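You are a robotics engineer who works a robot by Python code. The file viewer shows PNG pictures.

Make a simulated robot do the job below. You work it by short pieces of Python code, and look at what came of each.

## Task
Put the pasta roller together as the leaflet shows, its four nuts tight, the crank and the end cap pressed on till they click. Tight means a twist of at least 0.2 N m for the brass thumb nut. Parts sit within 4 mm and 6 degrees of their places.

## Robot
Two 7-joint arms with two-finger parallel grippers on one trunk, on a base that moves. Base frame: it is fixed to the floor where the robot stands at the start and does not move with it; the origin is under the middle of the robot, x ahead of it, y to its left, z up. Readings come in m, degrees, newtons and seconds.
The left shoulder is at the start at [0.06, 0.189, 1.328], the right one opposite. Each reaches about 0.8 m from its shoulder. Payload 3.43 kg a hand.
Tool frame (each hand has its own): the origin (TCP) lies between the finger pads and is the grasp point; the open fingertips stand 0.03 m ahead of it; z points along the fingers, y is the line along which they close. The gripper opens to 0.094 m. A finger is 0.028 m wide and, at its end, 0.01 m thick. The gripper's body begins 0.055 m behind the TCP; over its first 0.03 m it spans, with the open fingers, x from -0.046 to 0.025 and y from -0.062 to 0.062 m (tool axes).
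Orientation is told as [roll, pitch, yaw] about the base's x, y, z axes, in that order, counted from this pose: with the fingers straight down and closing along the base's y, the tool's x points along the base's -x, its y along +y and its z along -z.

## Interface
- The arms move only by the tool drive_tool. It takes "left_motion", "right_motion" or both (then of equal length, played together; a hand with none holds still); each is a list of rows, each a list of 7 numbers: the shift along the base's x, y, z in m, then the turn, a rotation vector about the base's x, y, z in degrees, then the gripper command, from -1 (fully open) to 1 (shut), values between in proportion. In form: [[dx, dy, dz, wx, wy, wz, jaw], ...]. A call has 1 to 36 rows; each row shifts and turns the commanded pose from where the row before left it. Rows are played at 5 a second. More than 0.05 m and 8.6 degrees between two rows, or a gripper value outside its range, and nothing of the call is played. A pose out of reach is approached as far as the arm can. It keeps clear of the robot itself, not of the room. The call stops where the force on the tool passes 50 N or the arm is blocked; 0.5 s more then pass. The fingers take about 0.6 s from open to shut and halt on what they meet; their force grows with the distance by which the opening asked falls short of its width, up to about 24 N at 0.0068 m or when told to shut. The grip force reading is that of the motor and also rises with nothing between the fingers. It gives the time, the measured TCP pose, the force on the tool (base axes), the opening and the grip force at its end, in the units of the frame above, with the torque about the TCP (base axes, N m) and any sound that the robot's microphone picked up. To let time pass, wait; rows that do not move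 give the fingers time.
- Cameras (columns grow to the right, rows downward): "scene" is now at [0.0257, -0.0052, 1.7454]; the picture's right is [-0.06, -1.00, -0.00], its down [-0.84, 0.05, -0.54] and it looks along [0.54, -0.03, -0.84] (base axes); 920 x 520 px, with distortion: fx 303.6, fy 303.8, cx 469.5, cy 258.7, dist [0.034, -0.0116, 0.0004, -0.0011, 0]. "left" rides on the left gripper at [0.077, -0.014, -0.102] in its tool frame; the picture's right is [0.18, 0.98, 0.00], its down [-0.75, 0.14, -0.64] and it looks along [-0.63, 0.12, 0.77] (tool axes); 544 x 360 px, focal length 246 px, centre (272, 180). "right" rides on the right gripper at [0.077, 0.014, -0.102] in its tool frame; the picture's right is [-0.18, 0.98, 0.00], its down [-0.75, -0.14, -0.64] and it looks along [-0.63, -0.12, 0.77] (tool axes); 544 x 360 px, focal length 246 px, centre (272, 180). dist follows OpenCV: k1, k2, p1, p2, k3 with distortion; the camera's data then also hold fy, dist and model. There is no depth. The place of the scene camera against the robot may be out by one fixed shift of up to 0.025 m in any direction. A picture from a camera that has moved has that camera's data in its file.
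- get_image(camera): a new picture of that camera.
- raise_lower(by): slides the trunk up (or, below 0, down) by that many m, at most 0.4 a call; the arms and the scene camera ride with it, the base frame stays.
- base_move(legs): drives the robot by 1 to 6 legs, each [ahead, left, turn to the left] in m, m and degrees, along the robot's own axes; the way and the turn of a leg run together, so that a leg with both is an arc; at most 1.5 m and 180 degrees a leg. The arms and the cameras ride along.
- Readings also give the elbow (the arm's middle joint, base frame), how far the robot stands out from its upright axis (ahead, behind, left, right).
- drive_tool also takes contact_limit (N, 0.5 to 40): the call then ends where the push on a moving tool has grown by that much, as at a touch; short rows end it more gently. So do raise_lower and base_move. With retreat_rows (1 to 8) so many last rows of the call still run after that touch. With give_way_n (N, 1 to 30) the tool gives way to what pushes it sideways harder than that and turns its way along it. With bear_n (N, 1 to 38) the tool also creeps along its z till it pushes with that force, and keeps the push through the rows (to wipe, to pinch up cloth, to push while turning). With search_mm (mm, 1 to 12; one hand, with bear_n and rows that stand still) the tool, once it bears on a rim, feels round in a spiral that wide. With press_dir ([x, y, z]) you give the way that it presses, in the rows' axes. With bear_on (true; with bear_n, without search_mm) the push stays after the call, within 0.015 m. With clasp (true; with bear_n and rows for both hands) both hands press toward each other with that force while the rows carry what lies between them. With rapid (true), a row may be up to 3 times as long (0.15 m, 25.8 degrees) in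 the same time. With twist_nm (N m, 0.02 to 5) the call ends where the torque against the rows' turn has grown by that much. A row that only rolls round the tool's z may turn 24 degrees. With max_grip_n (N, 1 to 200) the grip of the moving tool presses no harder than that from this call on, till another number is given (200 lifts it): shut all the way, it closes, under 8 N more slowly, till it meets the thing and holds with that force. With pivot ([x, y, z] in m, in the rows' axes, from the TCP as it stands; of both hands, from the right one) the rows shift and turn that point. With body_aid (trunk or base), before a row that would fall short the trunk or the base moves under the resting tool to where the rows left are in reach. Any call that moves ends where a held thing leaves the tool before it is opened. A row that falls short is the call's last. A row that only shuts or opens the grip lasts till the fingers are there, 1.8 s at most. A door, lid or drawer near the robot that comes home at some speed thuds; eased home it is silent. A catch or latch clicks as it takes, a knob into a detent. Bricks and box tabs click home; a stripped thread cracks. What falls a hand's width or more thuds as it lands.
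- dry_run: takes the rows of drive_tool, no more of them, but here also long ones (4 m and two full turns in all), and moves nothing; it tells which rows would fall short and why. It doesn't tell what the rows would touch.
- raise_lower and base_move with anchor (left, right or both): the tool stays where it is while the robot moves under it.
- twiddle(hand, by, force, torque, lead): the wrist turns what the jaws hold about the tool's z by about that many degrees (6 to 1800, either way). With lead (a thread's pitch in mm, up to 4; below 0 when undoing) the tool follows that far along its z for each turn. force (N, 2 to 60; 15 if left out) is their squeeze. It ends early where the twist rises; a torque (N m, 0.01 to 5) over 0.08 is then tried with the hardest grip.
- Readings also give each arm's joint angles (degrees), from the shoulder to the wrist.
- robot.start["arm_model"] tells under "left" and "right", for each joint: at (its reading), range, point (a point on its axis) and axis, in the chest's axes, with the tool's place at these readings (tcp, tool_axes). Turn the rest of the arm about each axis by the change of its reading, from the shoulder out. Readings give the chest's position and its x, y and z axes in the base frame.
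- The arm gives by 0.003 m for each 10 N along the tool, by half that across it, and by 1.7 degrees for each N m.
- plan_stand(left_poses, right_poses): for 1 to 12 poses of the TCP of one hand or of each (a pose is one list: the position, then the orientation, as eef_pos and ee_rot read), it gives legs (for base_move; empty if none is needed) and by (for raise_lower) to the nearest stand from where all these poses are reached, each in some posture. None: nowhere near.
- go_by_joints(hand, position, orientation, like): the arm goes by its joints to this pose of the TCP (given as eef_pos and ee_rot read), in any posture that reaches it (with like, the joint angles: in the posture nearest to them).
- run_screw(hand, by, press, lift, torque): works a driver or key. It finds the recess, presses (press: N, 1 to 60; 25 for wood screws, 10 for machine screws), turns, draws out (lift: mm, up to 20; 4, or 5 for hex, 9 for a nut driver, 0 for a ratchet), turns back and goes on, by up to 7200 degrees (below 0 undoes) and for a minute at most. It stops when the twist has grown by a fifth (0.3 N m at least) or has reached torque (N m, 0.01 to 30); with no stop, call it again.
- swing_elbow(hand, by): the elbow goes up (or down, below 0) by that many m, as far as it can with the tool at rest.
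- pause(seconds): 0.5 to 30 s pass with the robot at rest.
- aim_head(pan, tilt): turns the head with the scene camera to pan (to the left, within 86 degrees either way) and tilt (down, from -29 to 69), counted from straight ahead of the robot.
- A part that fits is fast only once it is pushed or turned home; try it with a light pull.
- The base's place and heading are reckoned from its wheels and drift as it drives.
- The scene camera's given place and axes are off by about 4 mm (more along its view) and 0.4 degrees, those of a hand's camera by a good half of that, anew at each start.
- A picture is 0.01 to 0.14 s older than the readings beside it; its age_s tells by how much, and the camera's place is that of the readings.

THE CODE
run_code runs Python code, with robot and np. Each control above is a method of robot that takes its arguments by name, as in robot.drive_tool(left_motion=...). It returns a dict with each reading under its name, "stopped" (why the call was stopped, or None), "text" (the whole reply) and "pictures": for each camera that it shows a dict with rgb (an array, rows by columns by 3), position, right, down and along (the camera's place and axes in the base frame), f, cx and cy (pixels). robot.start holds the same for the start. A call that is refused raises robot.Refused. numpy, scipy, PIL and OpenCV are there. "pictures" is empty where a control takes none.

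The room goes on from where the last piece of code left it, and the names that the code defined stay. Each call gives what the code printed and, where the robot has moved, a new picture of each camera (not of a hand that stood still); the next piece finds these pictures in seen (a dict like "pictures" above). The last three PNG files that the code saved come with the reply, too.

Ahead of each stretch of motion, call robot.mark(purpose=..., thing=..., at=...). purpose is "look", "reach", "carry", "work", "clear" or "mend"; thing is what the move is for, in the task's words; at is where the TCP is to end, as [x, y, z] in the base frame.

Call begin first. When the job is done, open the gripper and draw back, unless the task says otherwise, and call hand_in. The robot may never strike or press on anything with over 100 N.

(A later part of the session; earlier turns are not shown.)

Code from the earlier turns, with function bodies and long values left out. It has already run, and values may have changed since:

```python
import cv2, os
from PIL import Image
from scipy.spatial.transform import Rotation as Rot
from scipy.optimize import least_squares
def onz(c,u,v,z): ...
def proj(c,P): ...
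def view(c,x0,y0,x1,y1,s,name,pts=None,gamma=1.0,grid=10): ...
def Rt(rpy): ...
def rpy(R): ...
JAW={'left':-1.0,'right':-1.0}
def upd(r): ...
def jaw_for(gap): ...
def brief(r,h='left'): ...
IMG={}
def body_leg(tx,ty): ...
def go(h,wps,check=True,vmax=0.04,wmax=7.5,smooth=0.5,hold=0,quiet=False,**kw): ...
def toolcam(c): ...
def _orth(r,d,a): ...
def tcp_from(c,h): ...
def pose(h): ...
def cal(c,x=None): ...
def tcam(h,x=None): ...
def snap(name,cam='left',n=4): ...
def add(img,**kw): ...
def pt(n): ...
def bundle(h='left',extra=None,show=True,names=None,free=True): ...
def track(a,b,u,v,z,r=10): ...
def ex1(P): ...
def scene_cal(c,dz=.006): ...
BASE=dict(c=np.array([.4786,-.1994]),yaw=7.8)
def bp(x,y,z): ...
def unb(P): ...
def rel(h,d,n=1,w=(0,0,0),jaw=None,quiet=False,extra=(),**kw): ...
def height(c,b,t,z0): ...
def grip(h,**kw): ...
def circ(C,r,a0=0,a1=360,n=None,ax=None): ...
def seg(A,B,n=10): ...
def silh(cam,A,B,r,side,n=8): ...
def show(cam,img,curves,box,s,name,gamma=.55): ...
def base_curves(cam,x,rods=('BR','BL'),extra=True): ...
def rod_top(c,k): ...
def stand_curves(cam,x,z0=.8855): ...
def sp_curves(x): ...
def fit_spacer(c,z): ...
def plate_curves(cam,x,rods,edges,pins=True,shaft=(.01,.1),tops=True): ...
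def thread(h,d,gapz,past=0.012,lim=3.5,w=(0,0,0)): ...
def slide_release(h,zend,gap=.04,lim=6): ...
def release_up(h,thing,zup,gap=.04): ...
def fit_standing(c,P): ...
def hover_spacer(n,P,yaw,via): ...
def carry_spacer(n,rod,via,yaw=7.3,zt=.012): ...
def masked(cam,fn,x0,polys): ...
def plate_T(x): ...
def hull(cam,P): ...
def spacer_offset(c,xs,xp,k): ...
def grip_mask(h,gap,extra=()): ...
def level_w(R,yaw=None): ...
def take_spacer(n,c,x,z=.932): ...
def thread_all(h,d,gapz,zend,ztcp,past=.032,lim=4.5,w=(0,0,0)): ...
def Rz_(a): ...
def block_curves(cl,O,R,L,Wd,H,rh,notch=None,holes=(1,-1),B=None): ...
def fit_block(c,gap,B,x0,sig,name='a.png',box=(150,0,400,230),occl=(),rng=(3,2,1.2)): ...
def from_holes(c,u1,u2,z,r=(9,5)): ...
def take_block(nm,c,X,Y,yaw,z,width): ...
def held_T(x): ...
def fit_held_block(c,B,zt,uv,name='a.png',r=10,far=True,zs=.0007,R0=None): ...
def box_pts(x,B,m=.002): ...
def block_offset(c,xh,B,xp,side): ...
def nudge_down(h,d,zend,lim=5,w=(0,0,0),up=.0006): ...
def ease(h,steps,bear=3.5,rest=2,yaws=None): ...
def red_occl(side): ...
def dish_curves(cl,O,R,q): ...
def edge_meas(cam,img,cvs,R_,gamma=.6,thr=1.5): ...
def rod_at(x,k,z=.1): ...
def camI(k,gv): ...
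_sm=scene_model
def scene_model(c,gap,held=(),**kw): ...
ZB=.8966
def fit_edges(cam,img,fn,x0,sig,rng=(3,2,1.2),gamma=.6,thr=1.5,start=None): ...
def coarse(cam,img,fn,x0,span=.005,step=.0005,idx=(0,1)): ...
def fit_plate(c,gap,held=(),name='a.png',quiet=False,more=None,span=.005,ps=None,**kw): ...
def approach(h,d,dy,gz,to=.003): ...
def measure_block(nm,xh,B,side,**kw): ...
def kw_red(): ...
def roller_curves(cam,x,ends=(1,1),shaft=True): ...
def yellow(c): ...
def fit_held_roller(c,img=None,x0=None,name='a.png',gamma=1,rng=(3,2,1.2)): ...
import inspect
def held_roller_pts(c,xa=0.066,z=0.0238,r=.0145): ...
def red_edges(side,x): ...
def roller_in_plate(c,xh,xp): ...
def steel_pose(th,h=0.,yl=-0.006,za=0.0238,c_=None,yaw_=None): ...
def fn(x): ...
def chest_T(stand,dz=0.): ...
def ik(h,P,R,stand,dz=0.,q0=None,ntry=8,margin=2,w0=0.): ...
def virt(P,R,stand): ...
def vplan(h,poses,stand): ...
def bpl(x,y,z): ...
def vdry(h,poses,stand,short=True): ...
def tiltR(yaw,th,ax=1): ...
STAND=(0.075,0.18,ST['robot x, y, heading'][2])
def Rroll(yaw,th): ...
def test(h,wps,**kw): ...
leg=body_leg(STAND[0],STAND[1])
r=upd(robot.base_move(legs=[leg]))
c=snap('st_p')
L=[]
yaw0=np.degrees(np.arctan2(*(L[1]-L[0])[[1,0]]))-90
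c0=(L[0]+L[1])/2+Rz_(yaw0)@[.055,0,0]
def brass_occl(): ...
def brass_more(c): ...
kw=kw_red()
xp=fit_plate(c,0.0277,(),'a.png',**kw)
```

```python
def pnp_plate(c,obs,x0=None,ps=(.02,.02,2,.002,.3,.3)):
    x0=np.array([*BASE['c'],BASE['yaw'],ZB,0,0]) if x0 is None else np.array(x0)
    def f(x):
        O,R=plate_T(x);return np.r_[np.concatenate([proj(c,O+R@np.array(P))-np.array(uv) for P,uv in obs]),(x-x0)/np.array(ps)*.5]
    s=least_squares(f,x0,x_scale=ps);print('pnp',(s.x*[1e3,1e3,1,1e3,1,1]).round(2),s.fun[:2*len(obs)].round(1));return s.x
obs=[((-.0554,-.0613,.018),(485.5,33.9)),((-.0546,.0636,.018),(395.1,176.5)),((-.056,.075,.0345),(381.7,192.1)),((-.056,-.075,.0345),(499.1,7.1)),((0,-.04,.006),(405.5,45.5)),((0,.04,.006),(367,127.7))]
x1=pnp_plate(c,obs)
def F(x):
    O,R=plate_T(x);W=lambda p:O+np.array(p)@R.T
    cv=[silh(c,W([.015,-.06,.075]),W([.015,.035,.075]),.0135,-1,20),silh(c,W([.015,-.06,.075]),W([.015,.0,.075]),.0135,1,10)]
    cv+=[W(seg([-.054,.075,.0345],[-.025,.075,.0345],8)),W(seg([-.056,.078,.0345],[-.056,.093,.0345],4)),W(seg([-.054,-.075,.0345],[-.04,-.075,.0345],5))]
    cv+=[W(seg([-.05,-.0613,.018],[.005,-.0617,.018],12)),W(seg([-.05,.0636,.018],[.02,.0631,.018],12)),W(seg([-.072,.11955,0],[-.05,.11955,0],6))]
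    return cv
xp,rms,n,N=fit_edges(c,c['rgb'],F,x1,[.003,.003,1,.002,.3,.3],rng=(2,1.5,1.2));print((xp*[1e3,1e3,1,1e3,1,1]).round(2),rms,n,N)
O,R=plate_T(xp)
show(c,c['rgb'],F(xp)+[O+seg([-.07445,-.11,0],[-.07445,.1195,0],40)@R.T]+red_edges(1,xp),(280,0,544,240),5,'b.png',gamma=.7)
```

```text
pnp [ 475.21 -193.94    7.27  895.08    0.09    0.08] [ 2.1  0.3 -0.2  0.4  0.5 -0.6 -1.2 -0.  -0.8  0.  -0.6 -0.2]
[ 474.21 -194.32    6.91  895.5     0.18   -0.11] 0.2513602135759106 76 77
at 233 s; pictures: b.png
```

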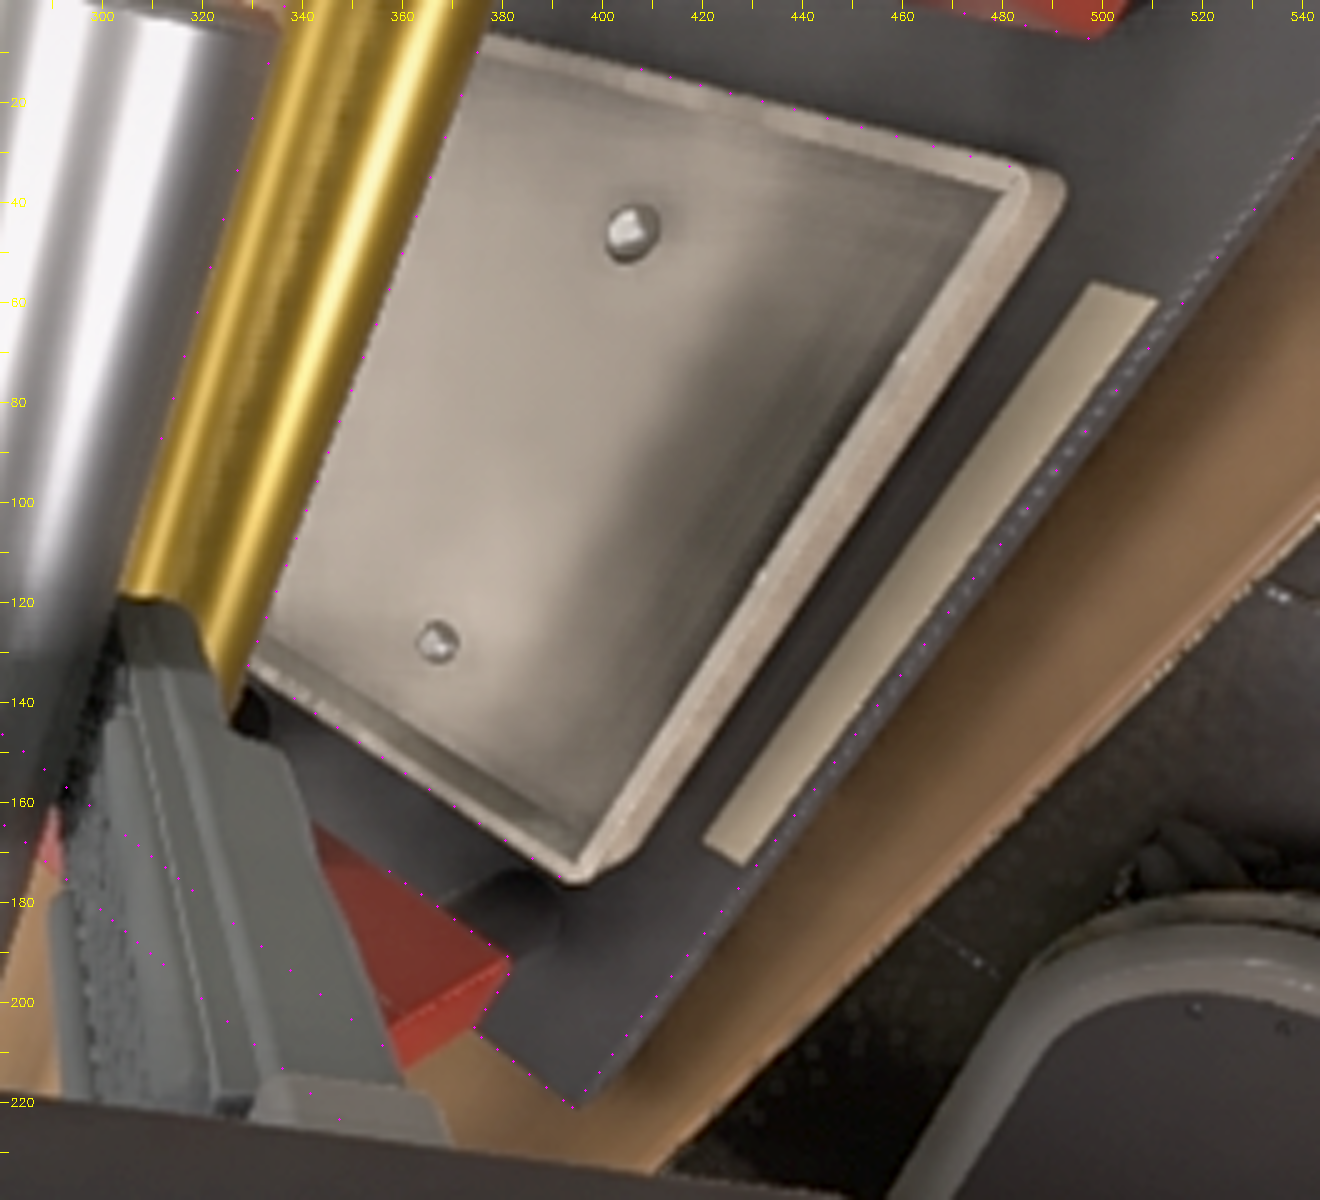

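```python
BASE['c']=xp[:2].copy();BASE['yaw']=float(xp[2])
xh=fit_held_roller(c,img=c['rgb'],x0=[0.0672,0.0001,0.024,0,0.2,0.0136],name='c.png')
xh[0]=0.0672
E=roller_in_plate(c,xh,xp);print((E*1e3).round(1))
def roller_fix(c,xh,xp,X,Z):
    E=roller_in_plate(c,xh,xp);O,Rp=plate_T(xp);u=E[-1]-E[0];u/=np.linalg.norm(u)
    dR=Rot.from_rotvec(Rp@np.cross(u,[0,1.,0])).as_matrix();Cw=O+Rp@E[2];Ct=O+Rp@np.array([X,0,Z])
    return Ct+dR@(c['tcp']-Cw),dR@c['R']
P2,R2=roller_fix(c,xh,xp,-.015,.097);print(P2,rpy(R2))
r=go('left',[(P2+[0,0,.04],R2,None,.025),(P2,R2,None,.018)])
c=snap('st_q');Image.fromarray(c['rgb']).resize((1088,720),Image.BICUBIC).save('a.png');print(c['tcp'],rpy(c['R']))
def F(x):
    O,R=plate_T(x);W=lambda p:O+np.array(p)@R.T
    cv=[W(seg([-.054,.075,.0345],[-.025,.075,.0345],8)),W(seg([-.056,.078,.0345],[-.056,.093,.0345],4)),W(seg([-.054,-.075,.0345],[-.04,-.075,.0345],5))]
    cv+=[W(seg([-.05,-.0613,.018],[.005,-.0617,.018],12)),W(seg([-.05,.0636,.018],[.02,.0631,.018],12)),W(seg([-.072,.11955,0],[-.05,.11955,0],6))]
    return cv
show(c,c['rgb'],F(xp)+red_edges(1,xp)+red_edges(-1,xp),(240,0,544,240),5,'b.png',gamma=.7)
```

```text
held roller [67.2   0.19 23.97  0.23  0.48 13.82] 0.17 39 40
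[[-21.5 -72.9 162.7]
 [-21.4 -59.9 162.7]
 [-20.4  12.1 162.6]
 [-19.4  84.1 162.5]
 [-19.2  97.1 162.5]]
[ 0.4406 -0.2038  1.0076] [-51.7354  -0.2884  97.4274]
stop: None | t 234.3 | pos [0.4417, -0.2045, 1.0065] rot [-51.9, -0.4, 97.1] F [0.7, 0.6, -4.1] T [-0.07, 0.09, -0.03] gap 0.0277 gf 24.0 q [-16.3, 50.6, 48.8, 55.3, 112.5, -58.0, 59.3]
   > left joints allow a turn about the tool's z of: [240.0, -120.0]
[ 0.4411 -0.2037  1.0083] [-51.8123  -0.381   97.2322]
at 234 s; pictures: scene, left, c.png, a.png, b.png
```

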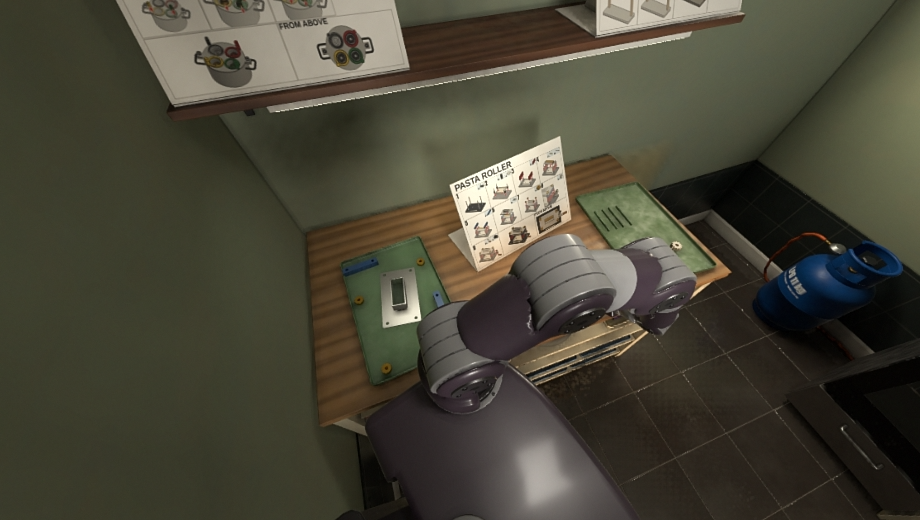

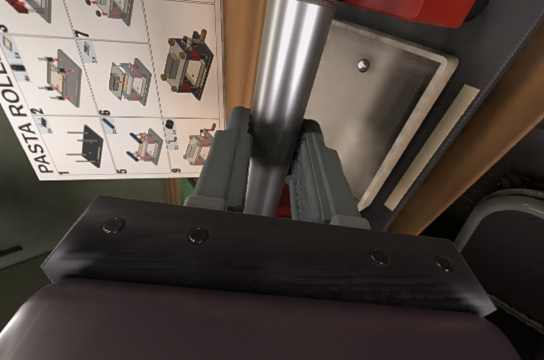

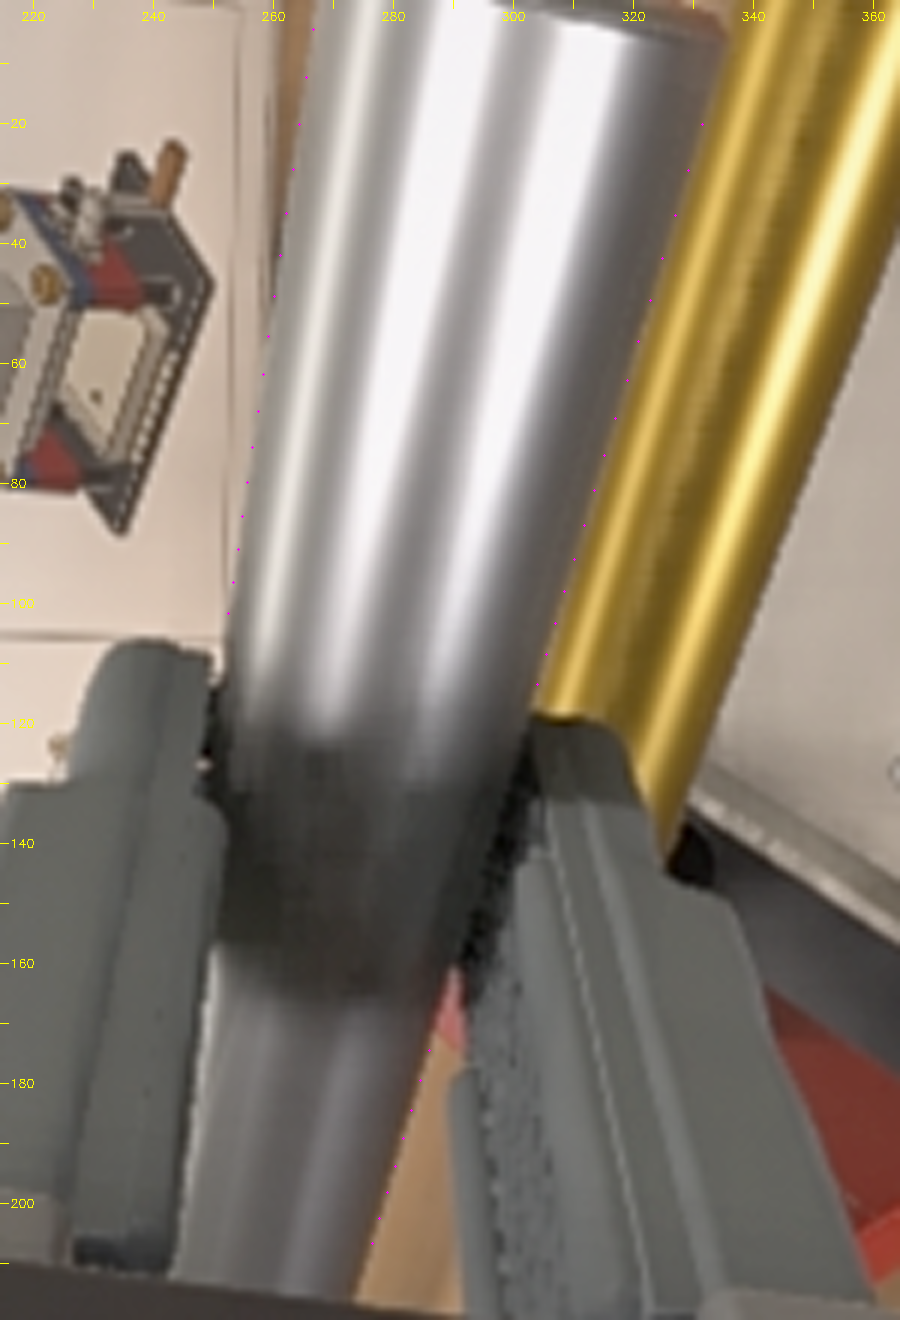

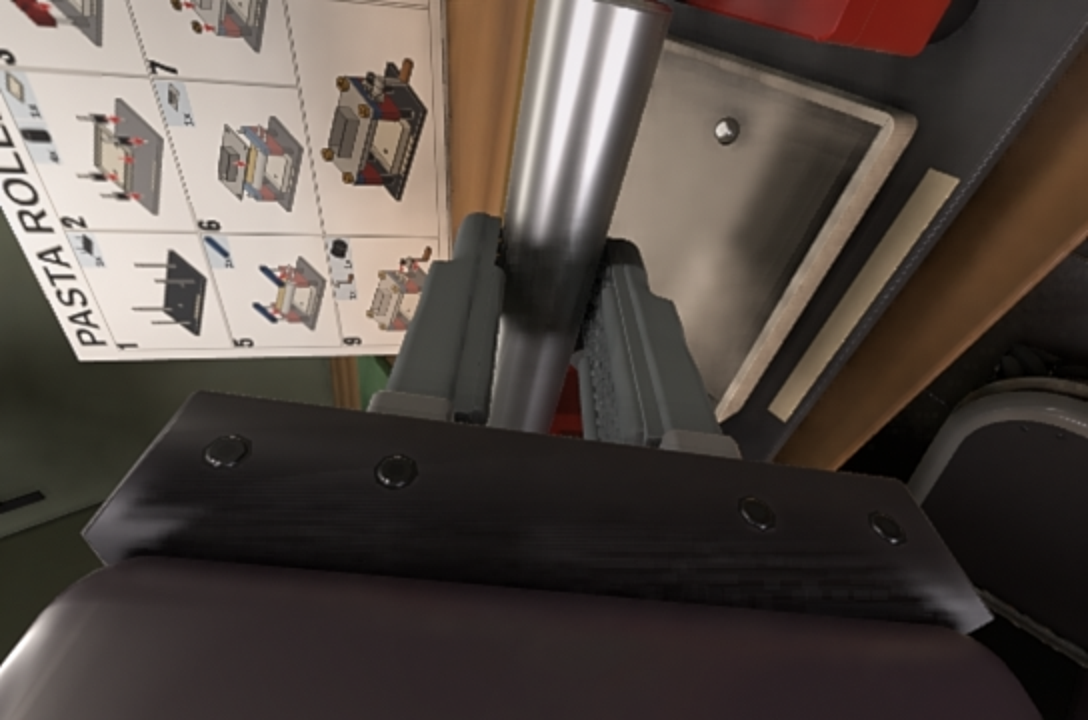

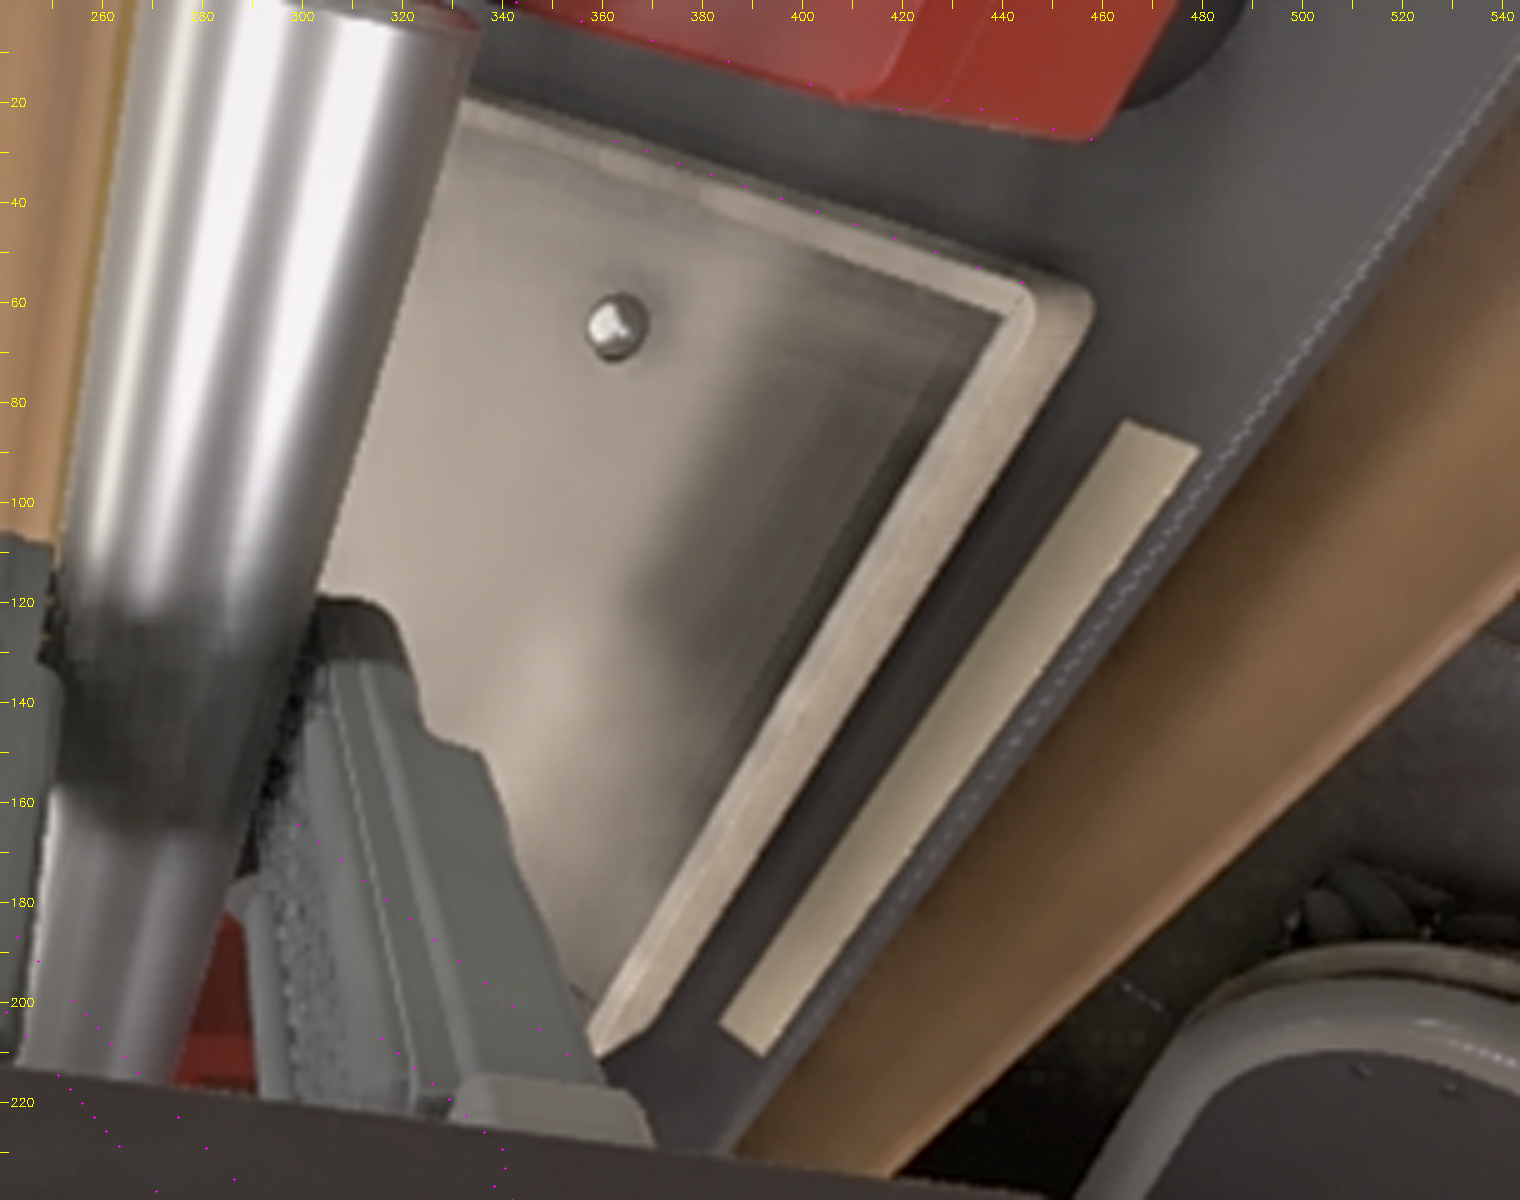

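```python
def F(x):
    O,R=plate_T(x);W=lambda p:O+np.array(p)@R.T
    cv=[W(seg([-.054,-.075,.0795],[-.03,-.075,.0795],8)),W(seg([-.056,-.075,.038],[-.056,-.075,.07],8)),W(seg([-.056,-.078,.0345],[-.056,-.088,.0345],5))]
    cv+=[W(seg([-.0552,-.05,.0],[-.0546,.055,.0],16)),W(seg([-.07445,-.09,-.012],[-.07445,.06,-.012],12))]
    return cv
x2,rms,n,N=fit_edges(c,c['rgb'],F,xp,[.001,.001,.2,.001,.1,.1],rng=(2,1.5,1.2));print((x2*[1e3,1e3,1,1e3,1,1]).round(2),rms,n,N)
show(c,c['rgb'],F(x2),(240,0,544,240),5,'b.png',gamma=.7)
print((roller_in_plate(c,xh,xp)*1e3).round(1));print((roller_in_plate(c,xh,x2)*1e3).round(1))
```

```text
[ 474.36 -194.2     6.95  896.57    0.24   -0.09] 0.5582477570739778 42 49
[[-14.7 -85.1  97.6]
 [-14.6 -72.1  97.6]
 [-14.4  -0.1  97.8]
 [-14.1  71.9  97.9]
 [-14.1  84.9  97.9]]
[[-14.9 -85.1  96.6]
 [-14.9 -72.1  96.7]
 [-14.6  -0.1  96.7]
 [-14.3  71.9  96.7]
 [-14.2  84.9  96.7]]
at 234 s; pictures: b.png
```

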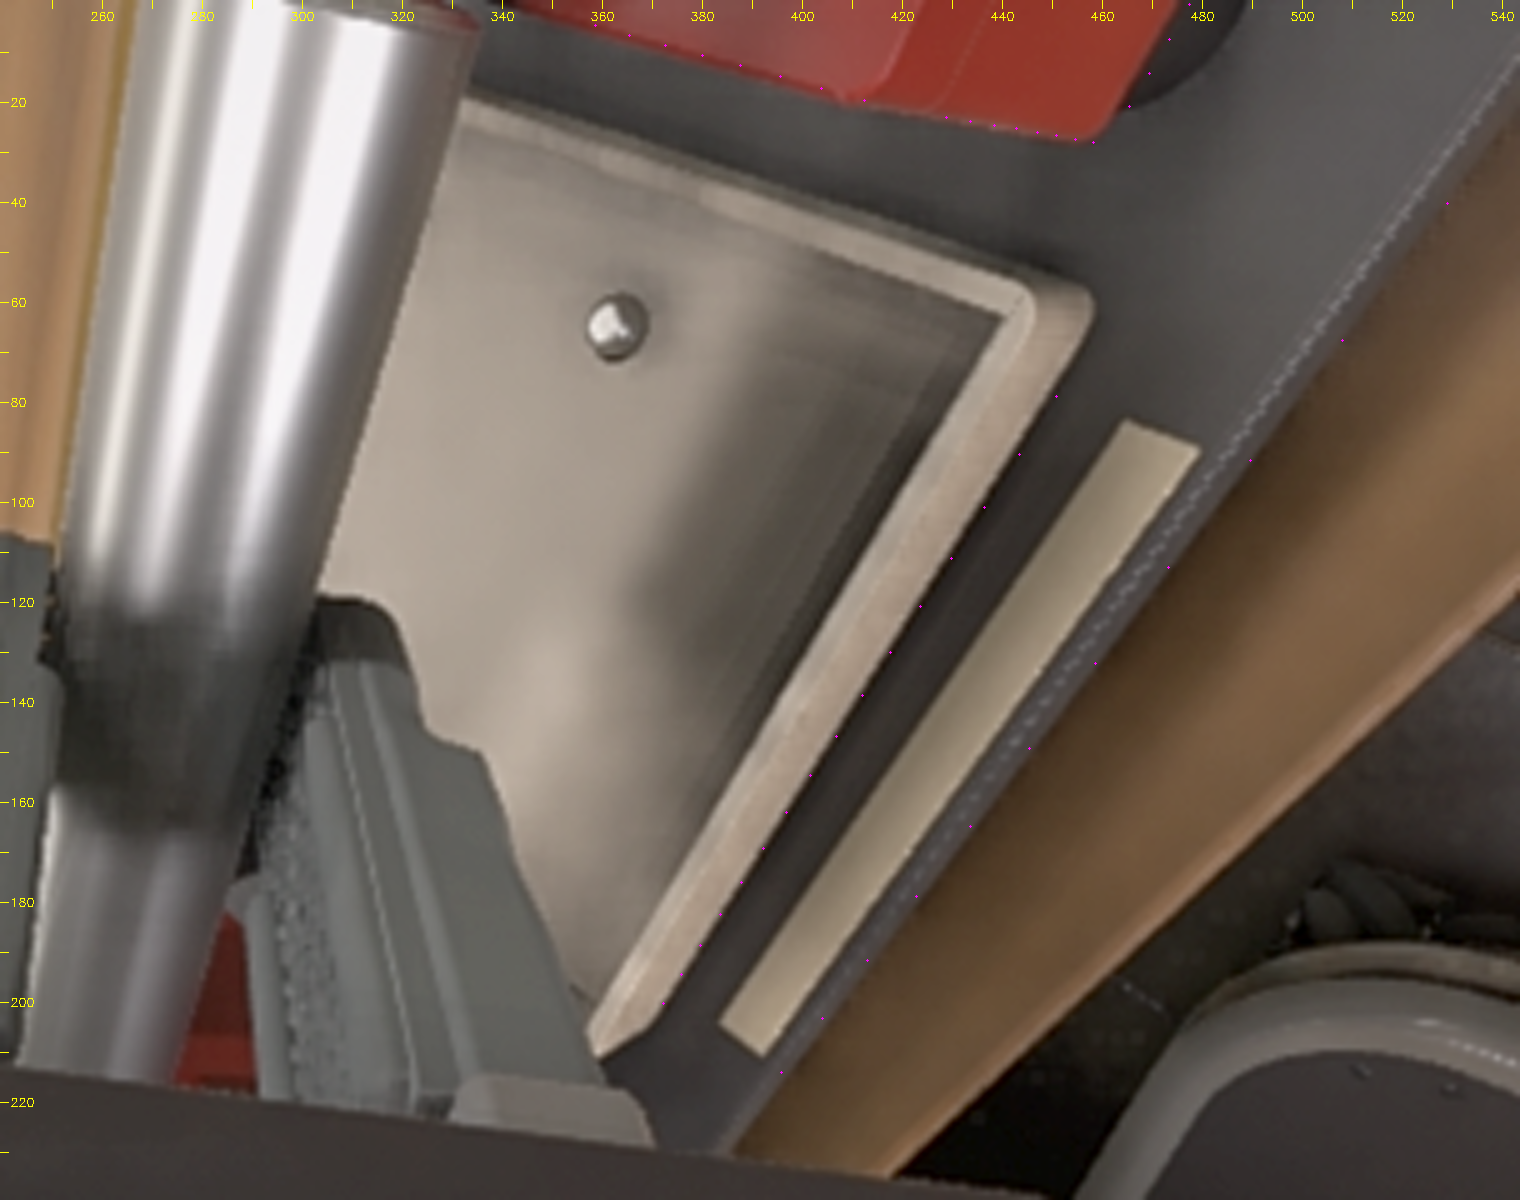

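```python
robot.mark(purpose='carry',thing='steel roller',at=[0.441,-0.204,0.986])
rows=[[-.0005,0,-.005,0,0,0,1]]+[[0,0,-.005,0,0,0,1]]*2+[[0,0,-.003,0,0,0,1]]+[[0,0,-.002,0,0,0,1]]*4
r=upd(robot.drive_tool(left_motion=rows,contact_limit=4.5));brief(r)
c=snap('st_d');print(c['tcp']);print((roller_in_plate(c,xh,xp)*1e3).round(1))
Image.fromarray(c['rgb']).resize((1088,720),Image.BICUBIC).save('a.png')
```

```text
stop: stopped in row 8 (left hand): the force on the tool changed by as much as was asked; the commanded pose now lies on the row's line, as far along as the tool got | t 236.3 | pos [0.4406, -0.205, 0.9864] rot [-52.1, 0.0, 97.1] F [2.6, -0.1, -4.2] T [-0.08, 0.07, 0.02] gap 0.0277 gf 24.0 q [-16.6, 54.9, 48.1, 52.4, 111.8, -57.8, 60.9]
   > left joints allow a turn about the tool's z of: [240.0, -120.0]
   > stopped in row 8 (left hand): the force on the tool changed by as much as was asked; the commanded pose now lies on the row's line, as far along as the tool got
[ 0.4412 -0.2041  0.986 ]
[[-14.8 -85.7  76. ]
 [-14.7 -72.7  75.9]
 [-14.3  -0.7  75.5]
 [-14.   71.3  75.1]
 [-13.9  84.3  75.1]]
at 236 s; pictures: scene, left, a.png
```

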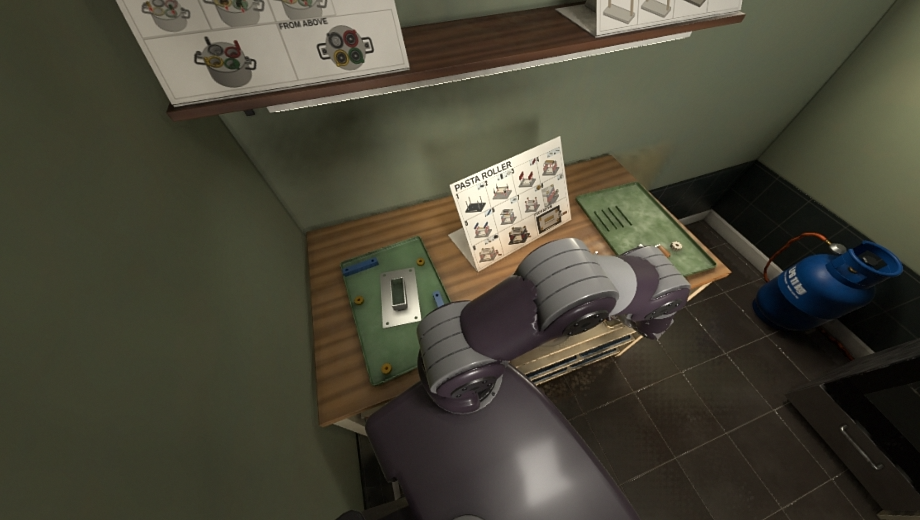

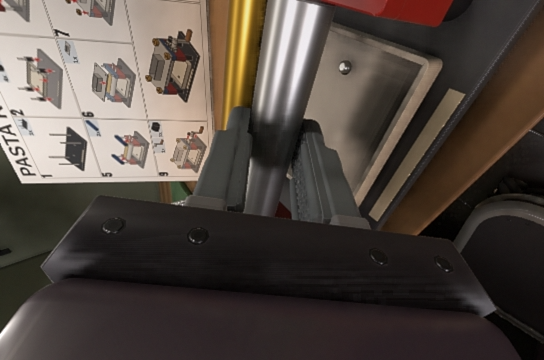

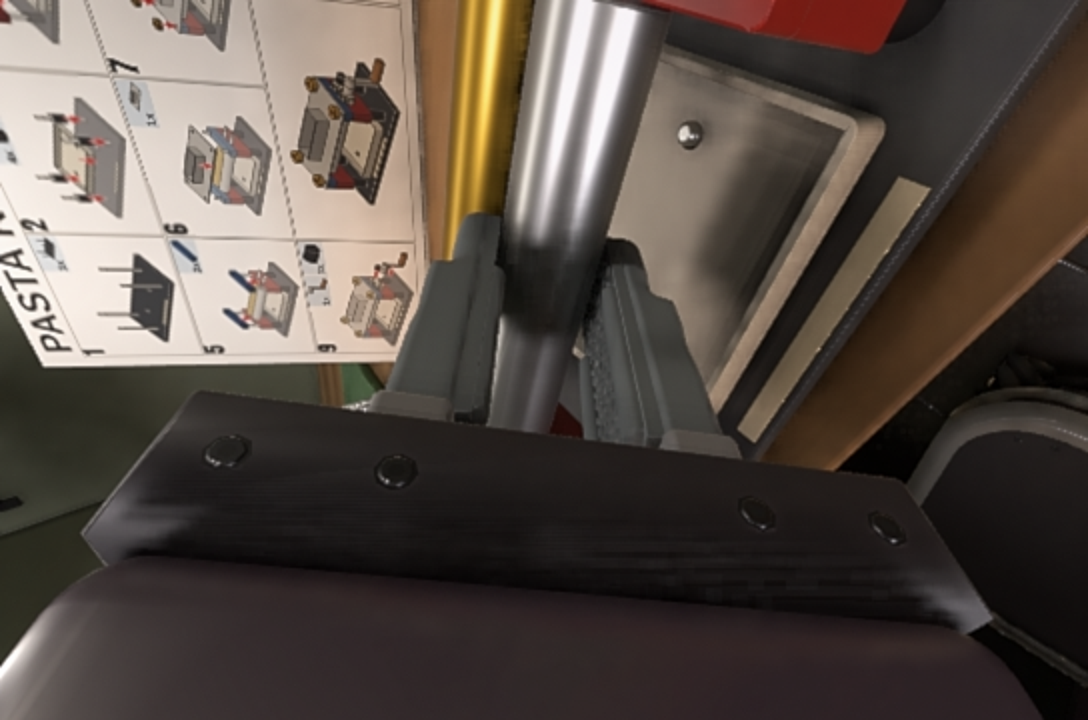

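```python
print(list(IMG.keys()))
cc=IMG['st_d'];a=cc['rgb'][10:190,0:220];a=np.rot90(a,-1);a=cv2.resize(np.ascontiguousarray(a),None,fx=6,fy=6,interpolation=cv2.INTER_CUBIC);Image.fromarray(a).save('a.png')
s=snap('L3','scene');view(s,330,225,470,395,7,'b.png',gamma=.8)
```

```text
['turn', 'R1', 'dish_h', 'L0', 'R0', 'dish_2', 'dish_3', 'dish_4', 'dish_5', 'sc_R1', 'dish_6', 'sc_R1b', 'dish_7', 'dish_8', 'dish_9', 'base_1', 'L1', 'sc_L1', 'sp1_a', 'sp1_b', 'sp1_c', 'sp1_d', 'sp1_f', 'sp1_g', 'sp1_h', 'sp1_e', 'sp2_a', 'sp2_b', 'sp2_c', 'sp2_d', 'sp2_e', 'sp3_a', 'sp3_b', 'sp3_c', 'sp3_d', 'sp3_e', 'sp4_a', 'sp4_b', 'sp4_c', 'sp4_d', 'sp4_d2', 'sp4_d3', 'sp4_d4', 'sp4_e', 'r1_a', 'r1_b', 'r1_c', 'r1_d', 'r1_e', 'r1_f', 'r1_g', 'r1_h', 'r2_a', 'r2_b', 'r2_c', 'r2_d', 'r2_e', 'r2_f', 'r2_g', 'R2', 'sc_R2', 'br_a', 'br_b', 'br_c', 'br_d', 'br_e', 'br_f', 't0', 's0', 't1', 't2', 'br_h', 'br_done', 'st_h', 'st_up', 'st_c', 'st_p', 'L2', 'st_q', 'st_d']
at 236 s; pictures: a.png, b.png
```

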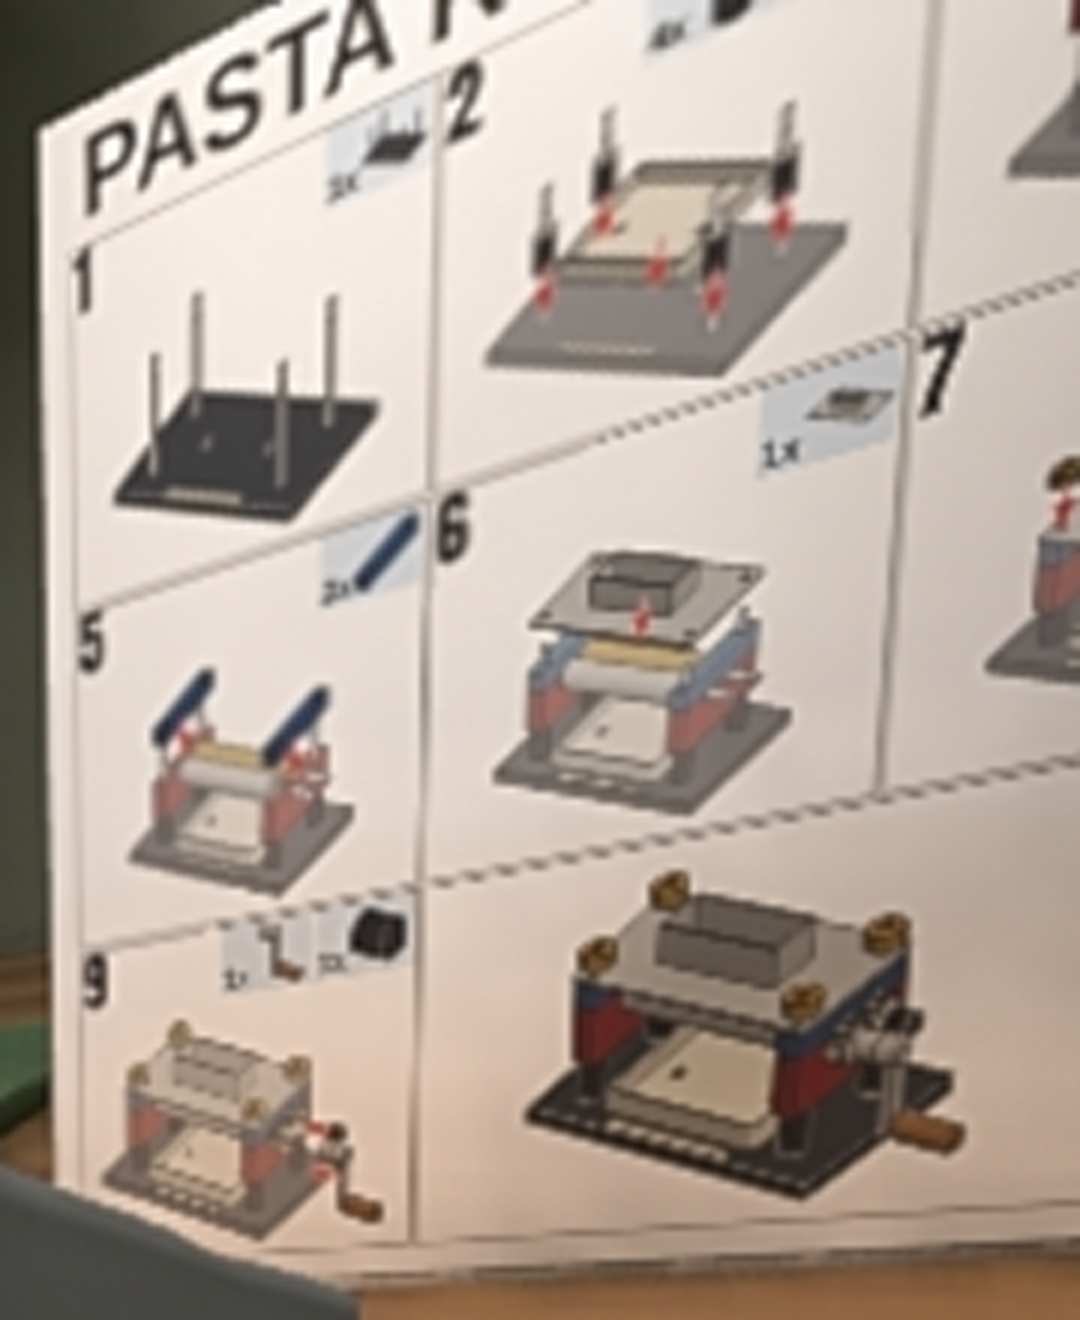

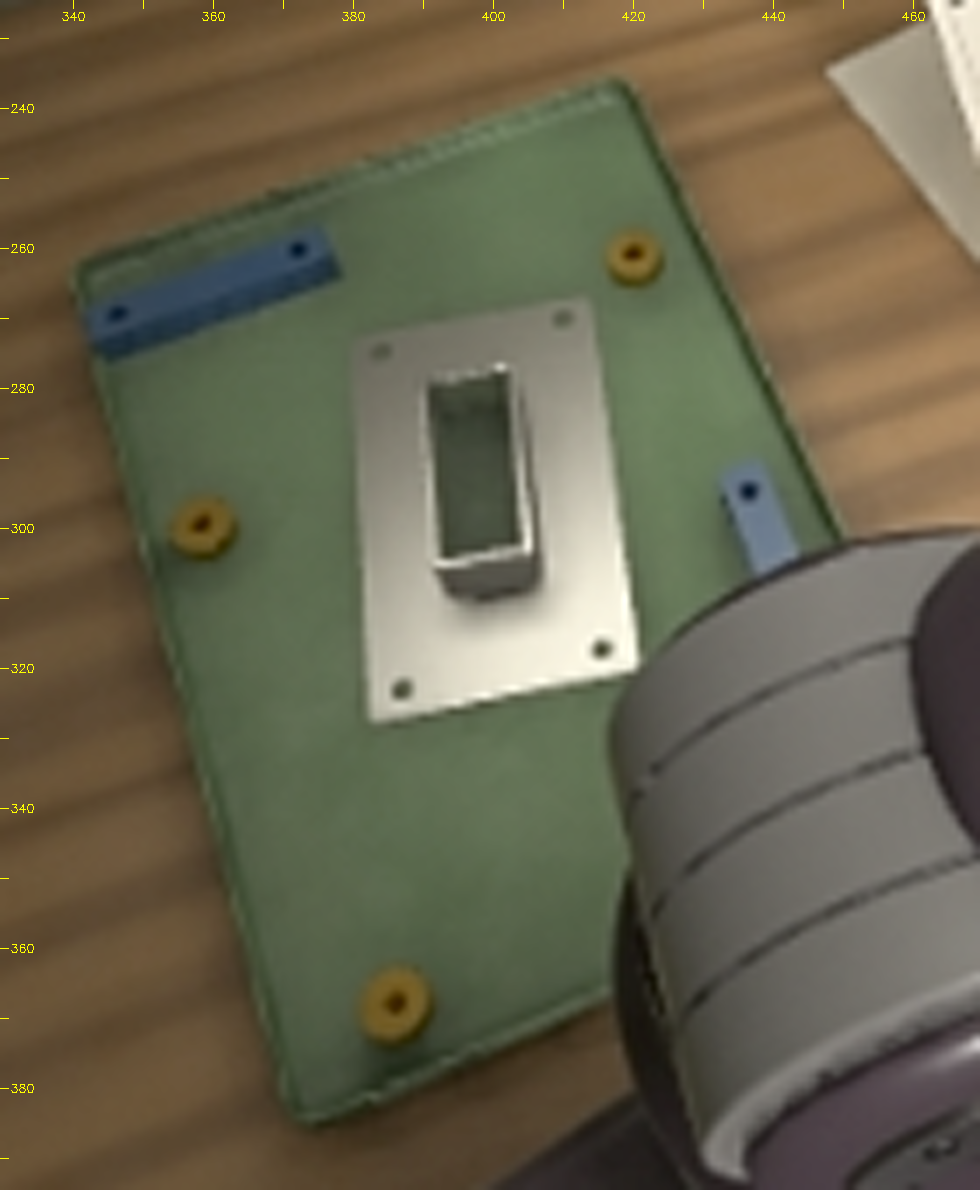

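```python
p,R=pose('left');j=jaw_for(.036);j2=jaw_for(.044)
P1=p-R[:,2]*.035+[0,0,.002]
Bn=np.array([0.541,0.196,0.968])
W=[(P1,R,j,.02),(P1+[0.0,0.01,.06],R,j,.035),((0.47,-0.07,1.085),Rroll(70,36),j2),((0.53,0.09,1.06),Rroll(35,12),j2),((Bn[0],Bn[1]-.005,1.005),Rt((0,0,5.5)),j2),(Bn,Rt((0,0,5.5)),j2,.025)]
JAW['left']=j;print(test('left',W,wmax=7.5));JAW['left']=1
```

```text
(21, 'every row is in reach')
at 236 s; pictures: scene
```

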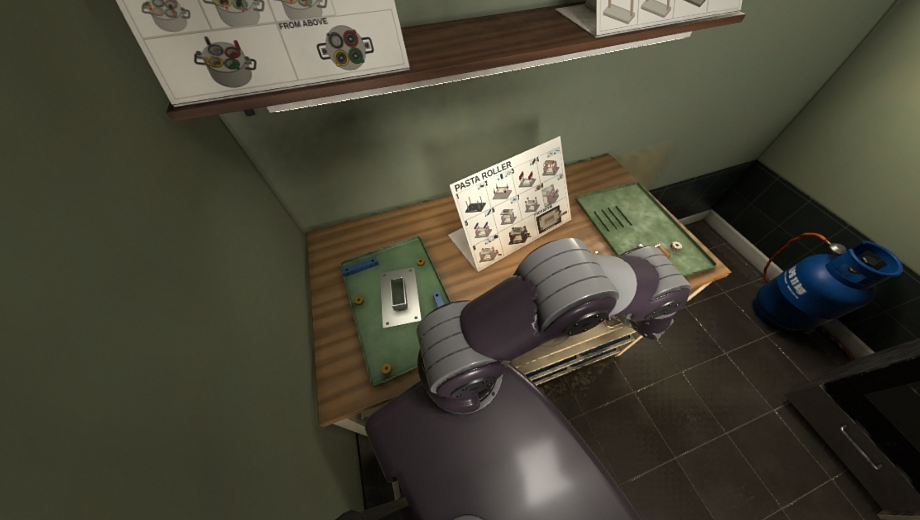

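```python
robot.mark(purpose='clear',thing='steel roller',at=[float(v) for v in P1+[0,0.01,.06]])
d=P1-p
rows=[[0,0,0,0,0,0,j],[*(d*.35),0,0,0,j],[*(d*.55+[0,0,.005]),0,0,0,j],[*(d*.1+[0,.002,.03]),0,0,0,j],[0,.008,.025,0,0,0,j]]
r=upd(robot.drive_tool(left_motion=[[float(v) for v in q] for q in rows]));JAW['left']=j;brief(r)
c=snap('st_done');Image.fromarray(c['rgb']).resize((1088,720),Image.BICUBIC).save('b.png')
robot.mark(purpose='reach',thing='blue cap',at=[0.541,0.196,0.918])
r=go('left',W[2:],wmax=7.5)
c=snap('b1_a');Image.fromarray(c['rgb']).resize((1088,720),Image.BICUBIC).save('a.png');print(c['tcp'],rpy(c['R']))
```

```text
stop: None | t 238.0 | pos [0.4133, -0.1968, 1.0701] rot [-52.1, -0.2, 97.1] F [0.1, 0.0, -0.7] T [0.02, -0.01, 0.01] gap 0.0365 gf 0.1 q [-20.2, 37.9, 49.8, 64.7, 116.7, -60.5, 58.0]
   > left joints allow a turn about the tool's z of: [240.0, -120.0]
stop: None | t 242.4 | pos [0.5391, 0.1958, 0.967] rot [0.2, -0.1, 5.5] F [0.4, 0.0, -0.3] T [0.01, 0.0, 0.0] gap 0.0442 gf 0.0 q [70.6, 30.1, 55.3, 94.6, -72.4, 0.2, 78.5]
   > left joints allow a turn about the tool's z of: [340.0, -330.0]
[0.5385 0.1938 0.9668] [ 0.1137 -0.0927  5.5746]
at 242 s; pictures: scene, left, b.png, a.png
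```

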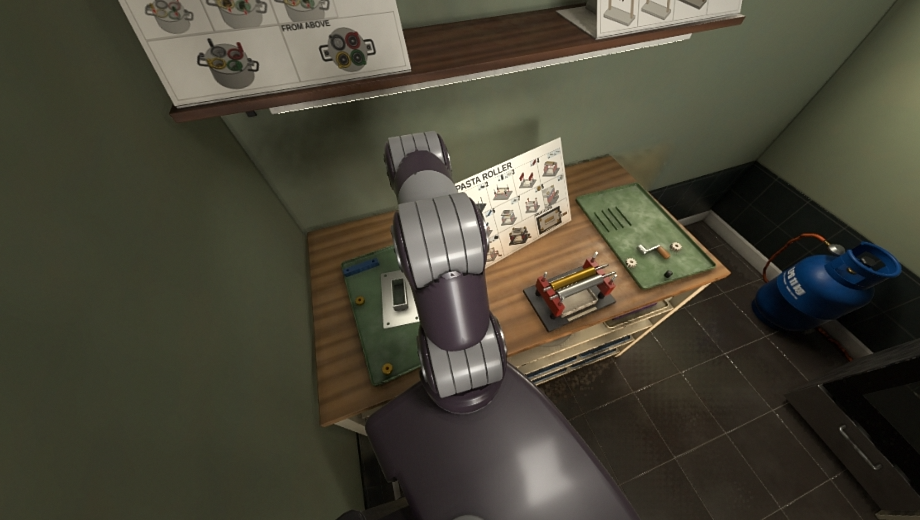

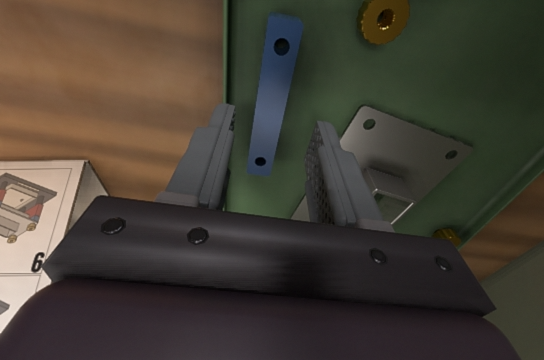

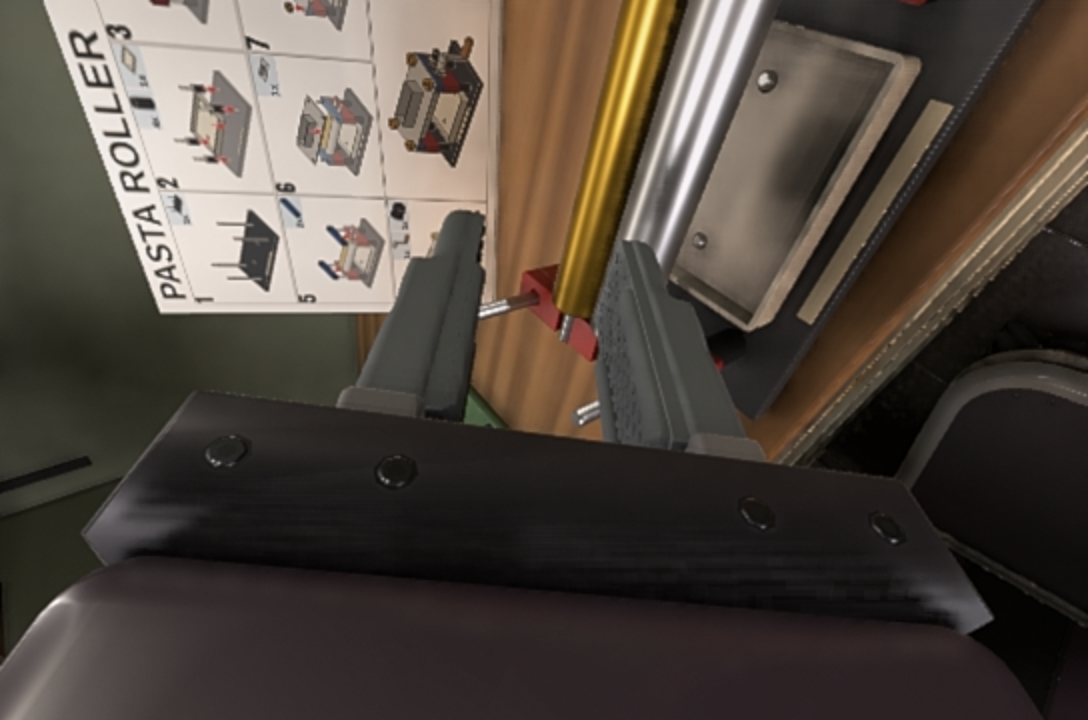

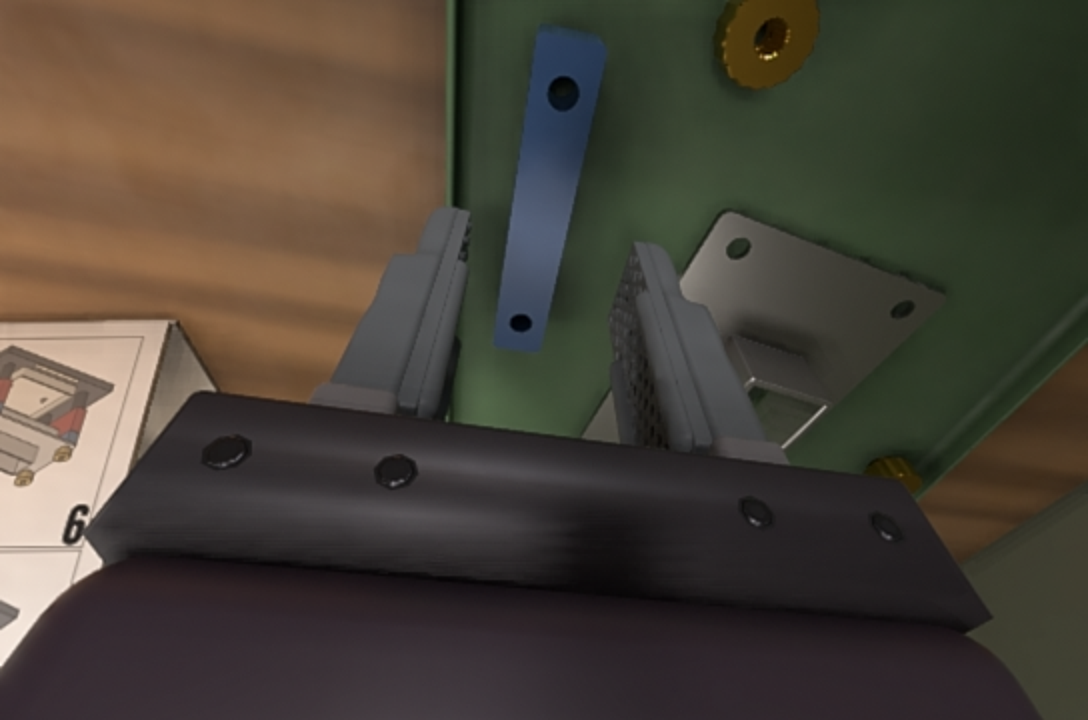

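```python
BLUE={'L':0.112,'W':0.02,'H':0.018,'rh':0.0047}
for z in(0.899,0.9035,0.907): x0=from_holes(c,(281.5,46.5),(260,161.5),z)
x0=from_holes(c,(281.5,46.5),(260,161.5),0.9035)
xb=fit_block(c,0.044,BLUE,x0,[.002,.002,1,.003,.002,.001,.003,.0005],box=(215,0,350,200))
```

```text
hole pitch 0.08746231827159721
hole pitch 0.0851034793730765
hole pitch 0.08326882689644922
hole pitch 0.0851034793730765
block [538.94 192.34   5.91 905.46 112.34  20.01  18.24   4.43] 0.16 84 84
at 242 s; pictures: a.png
```

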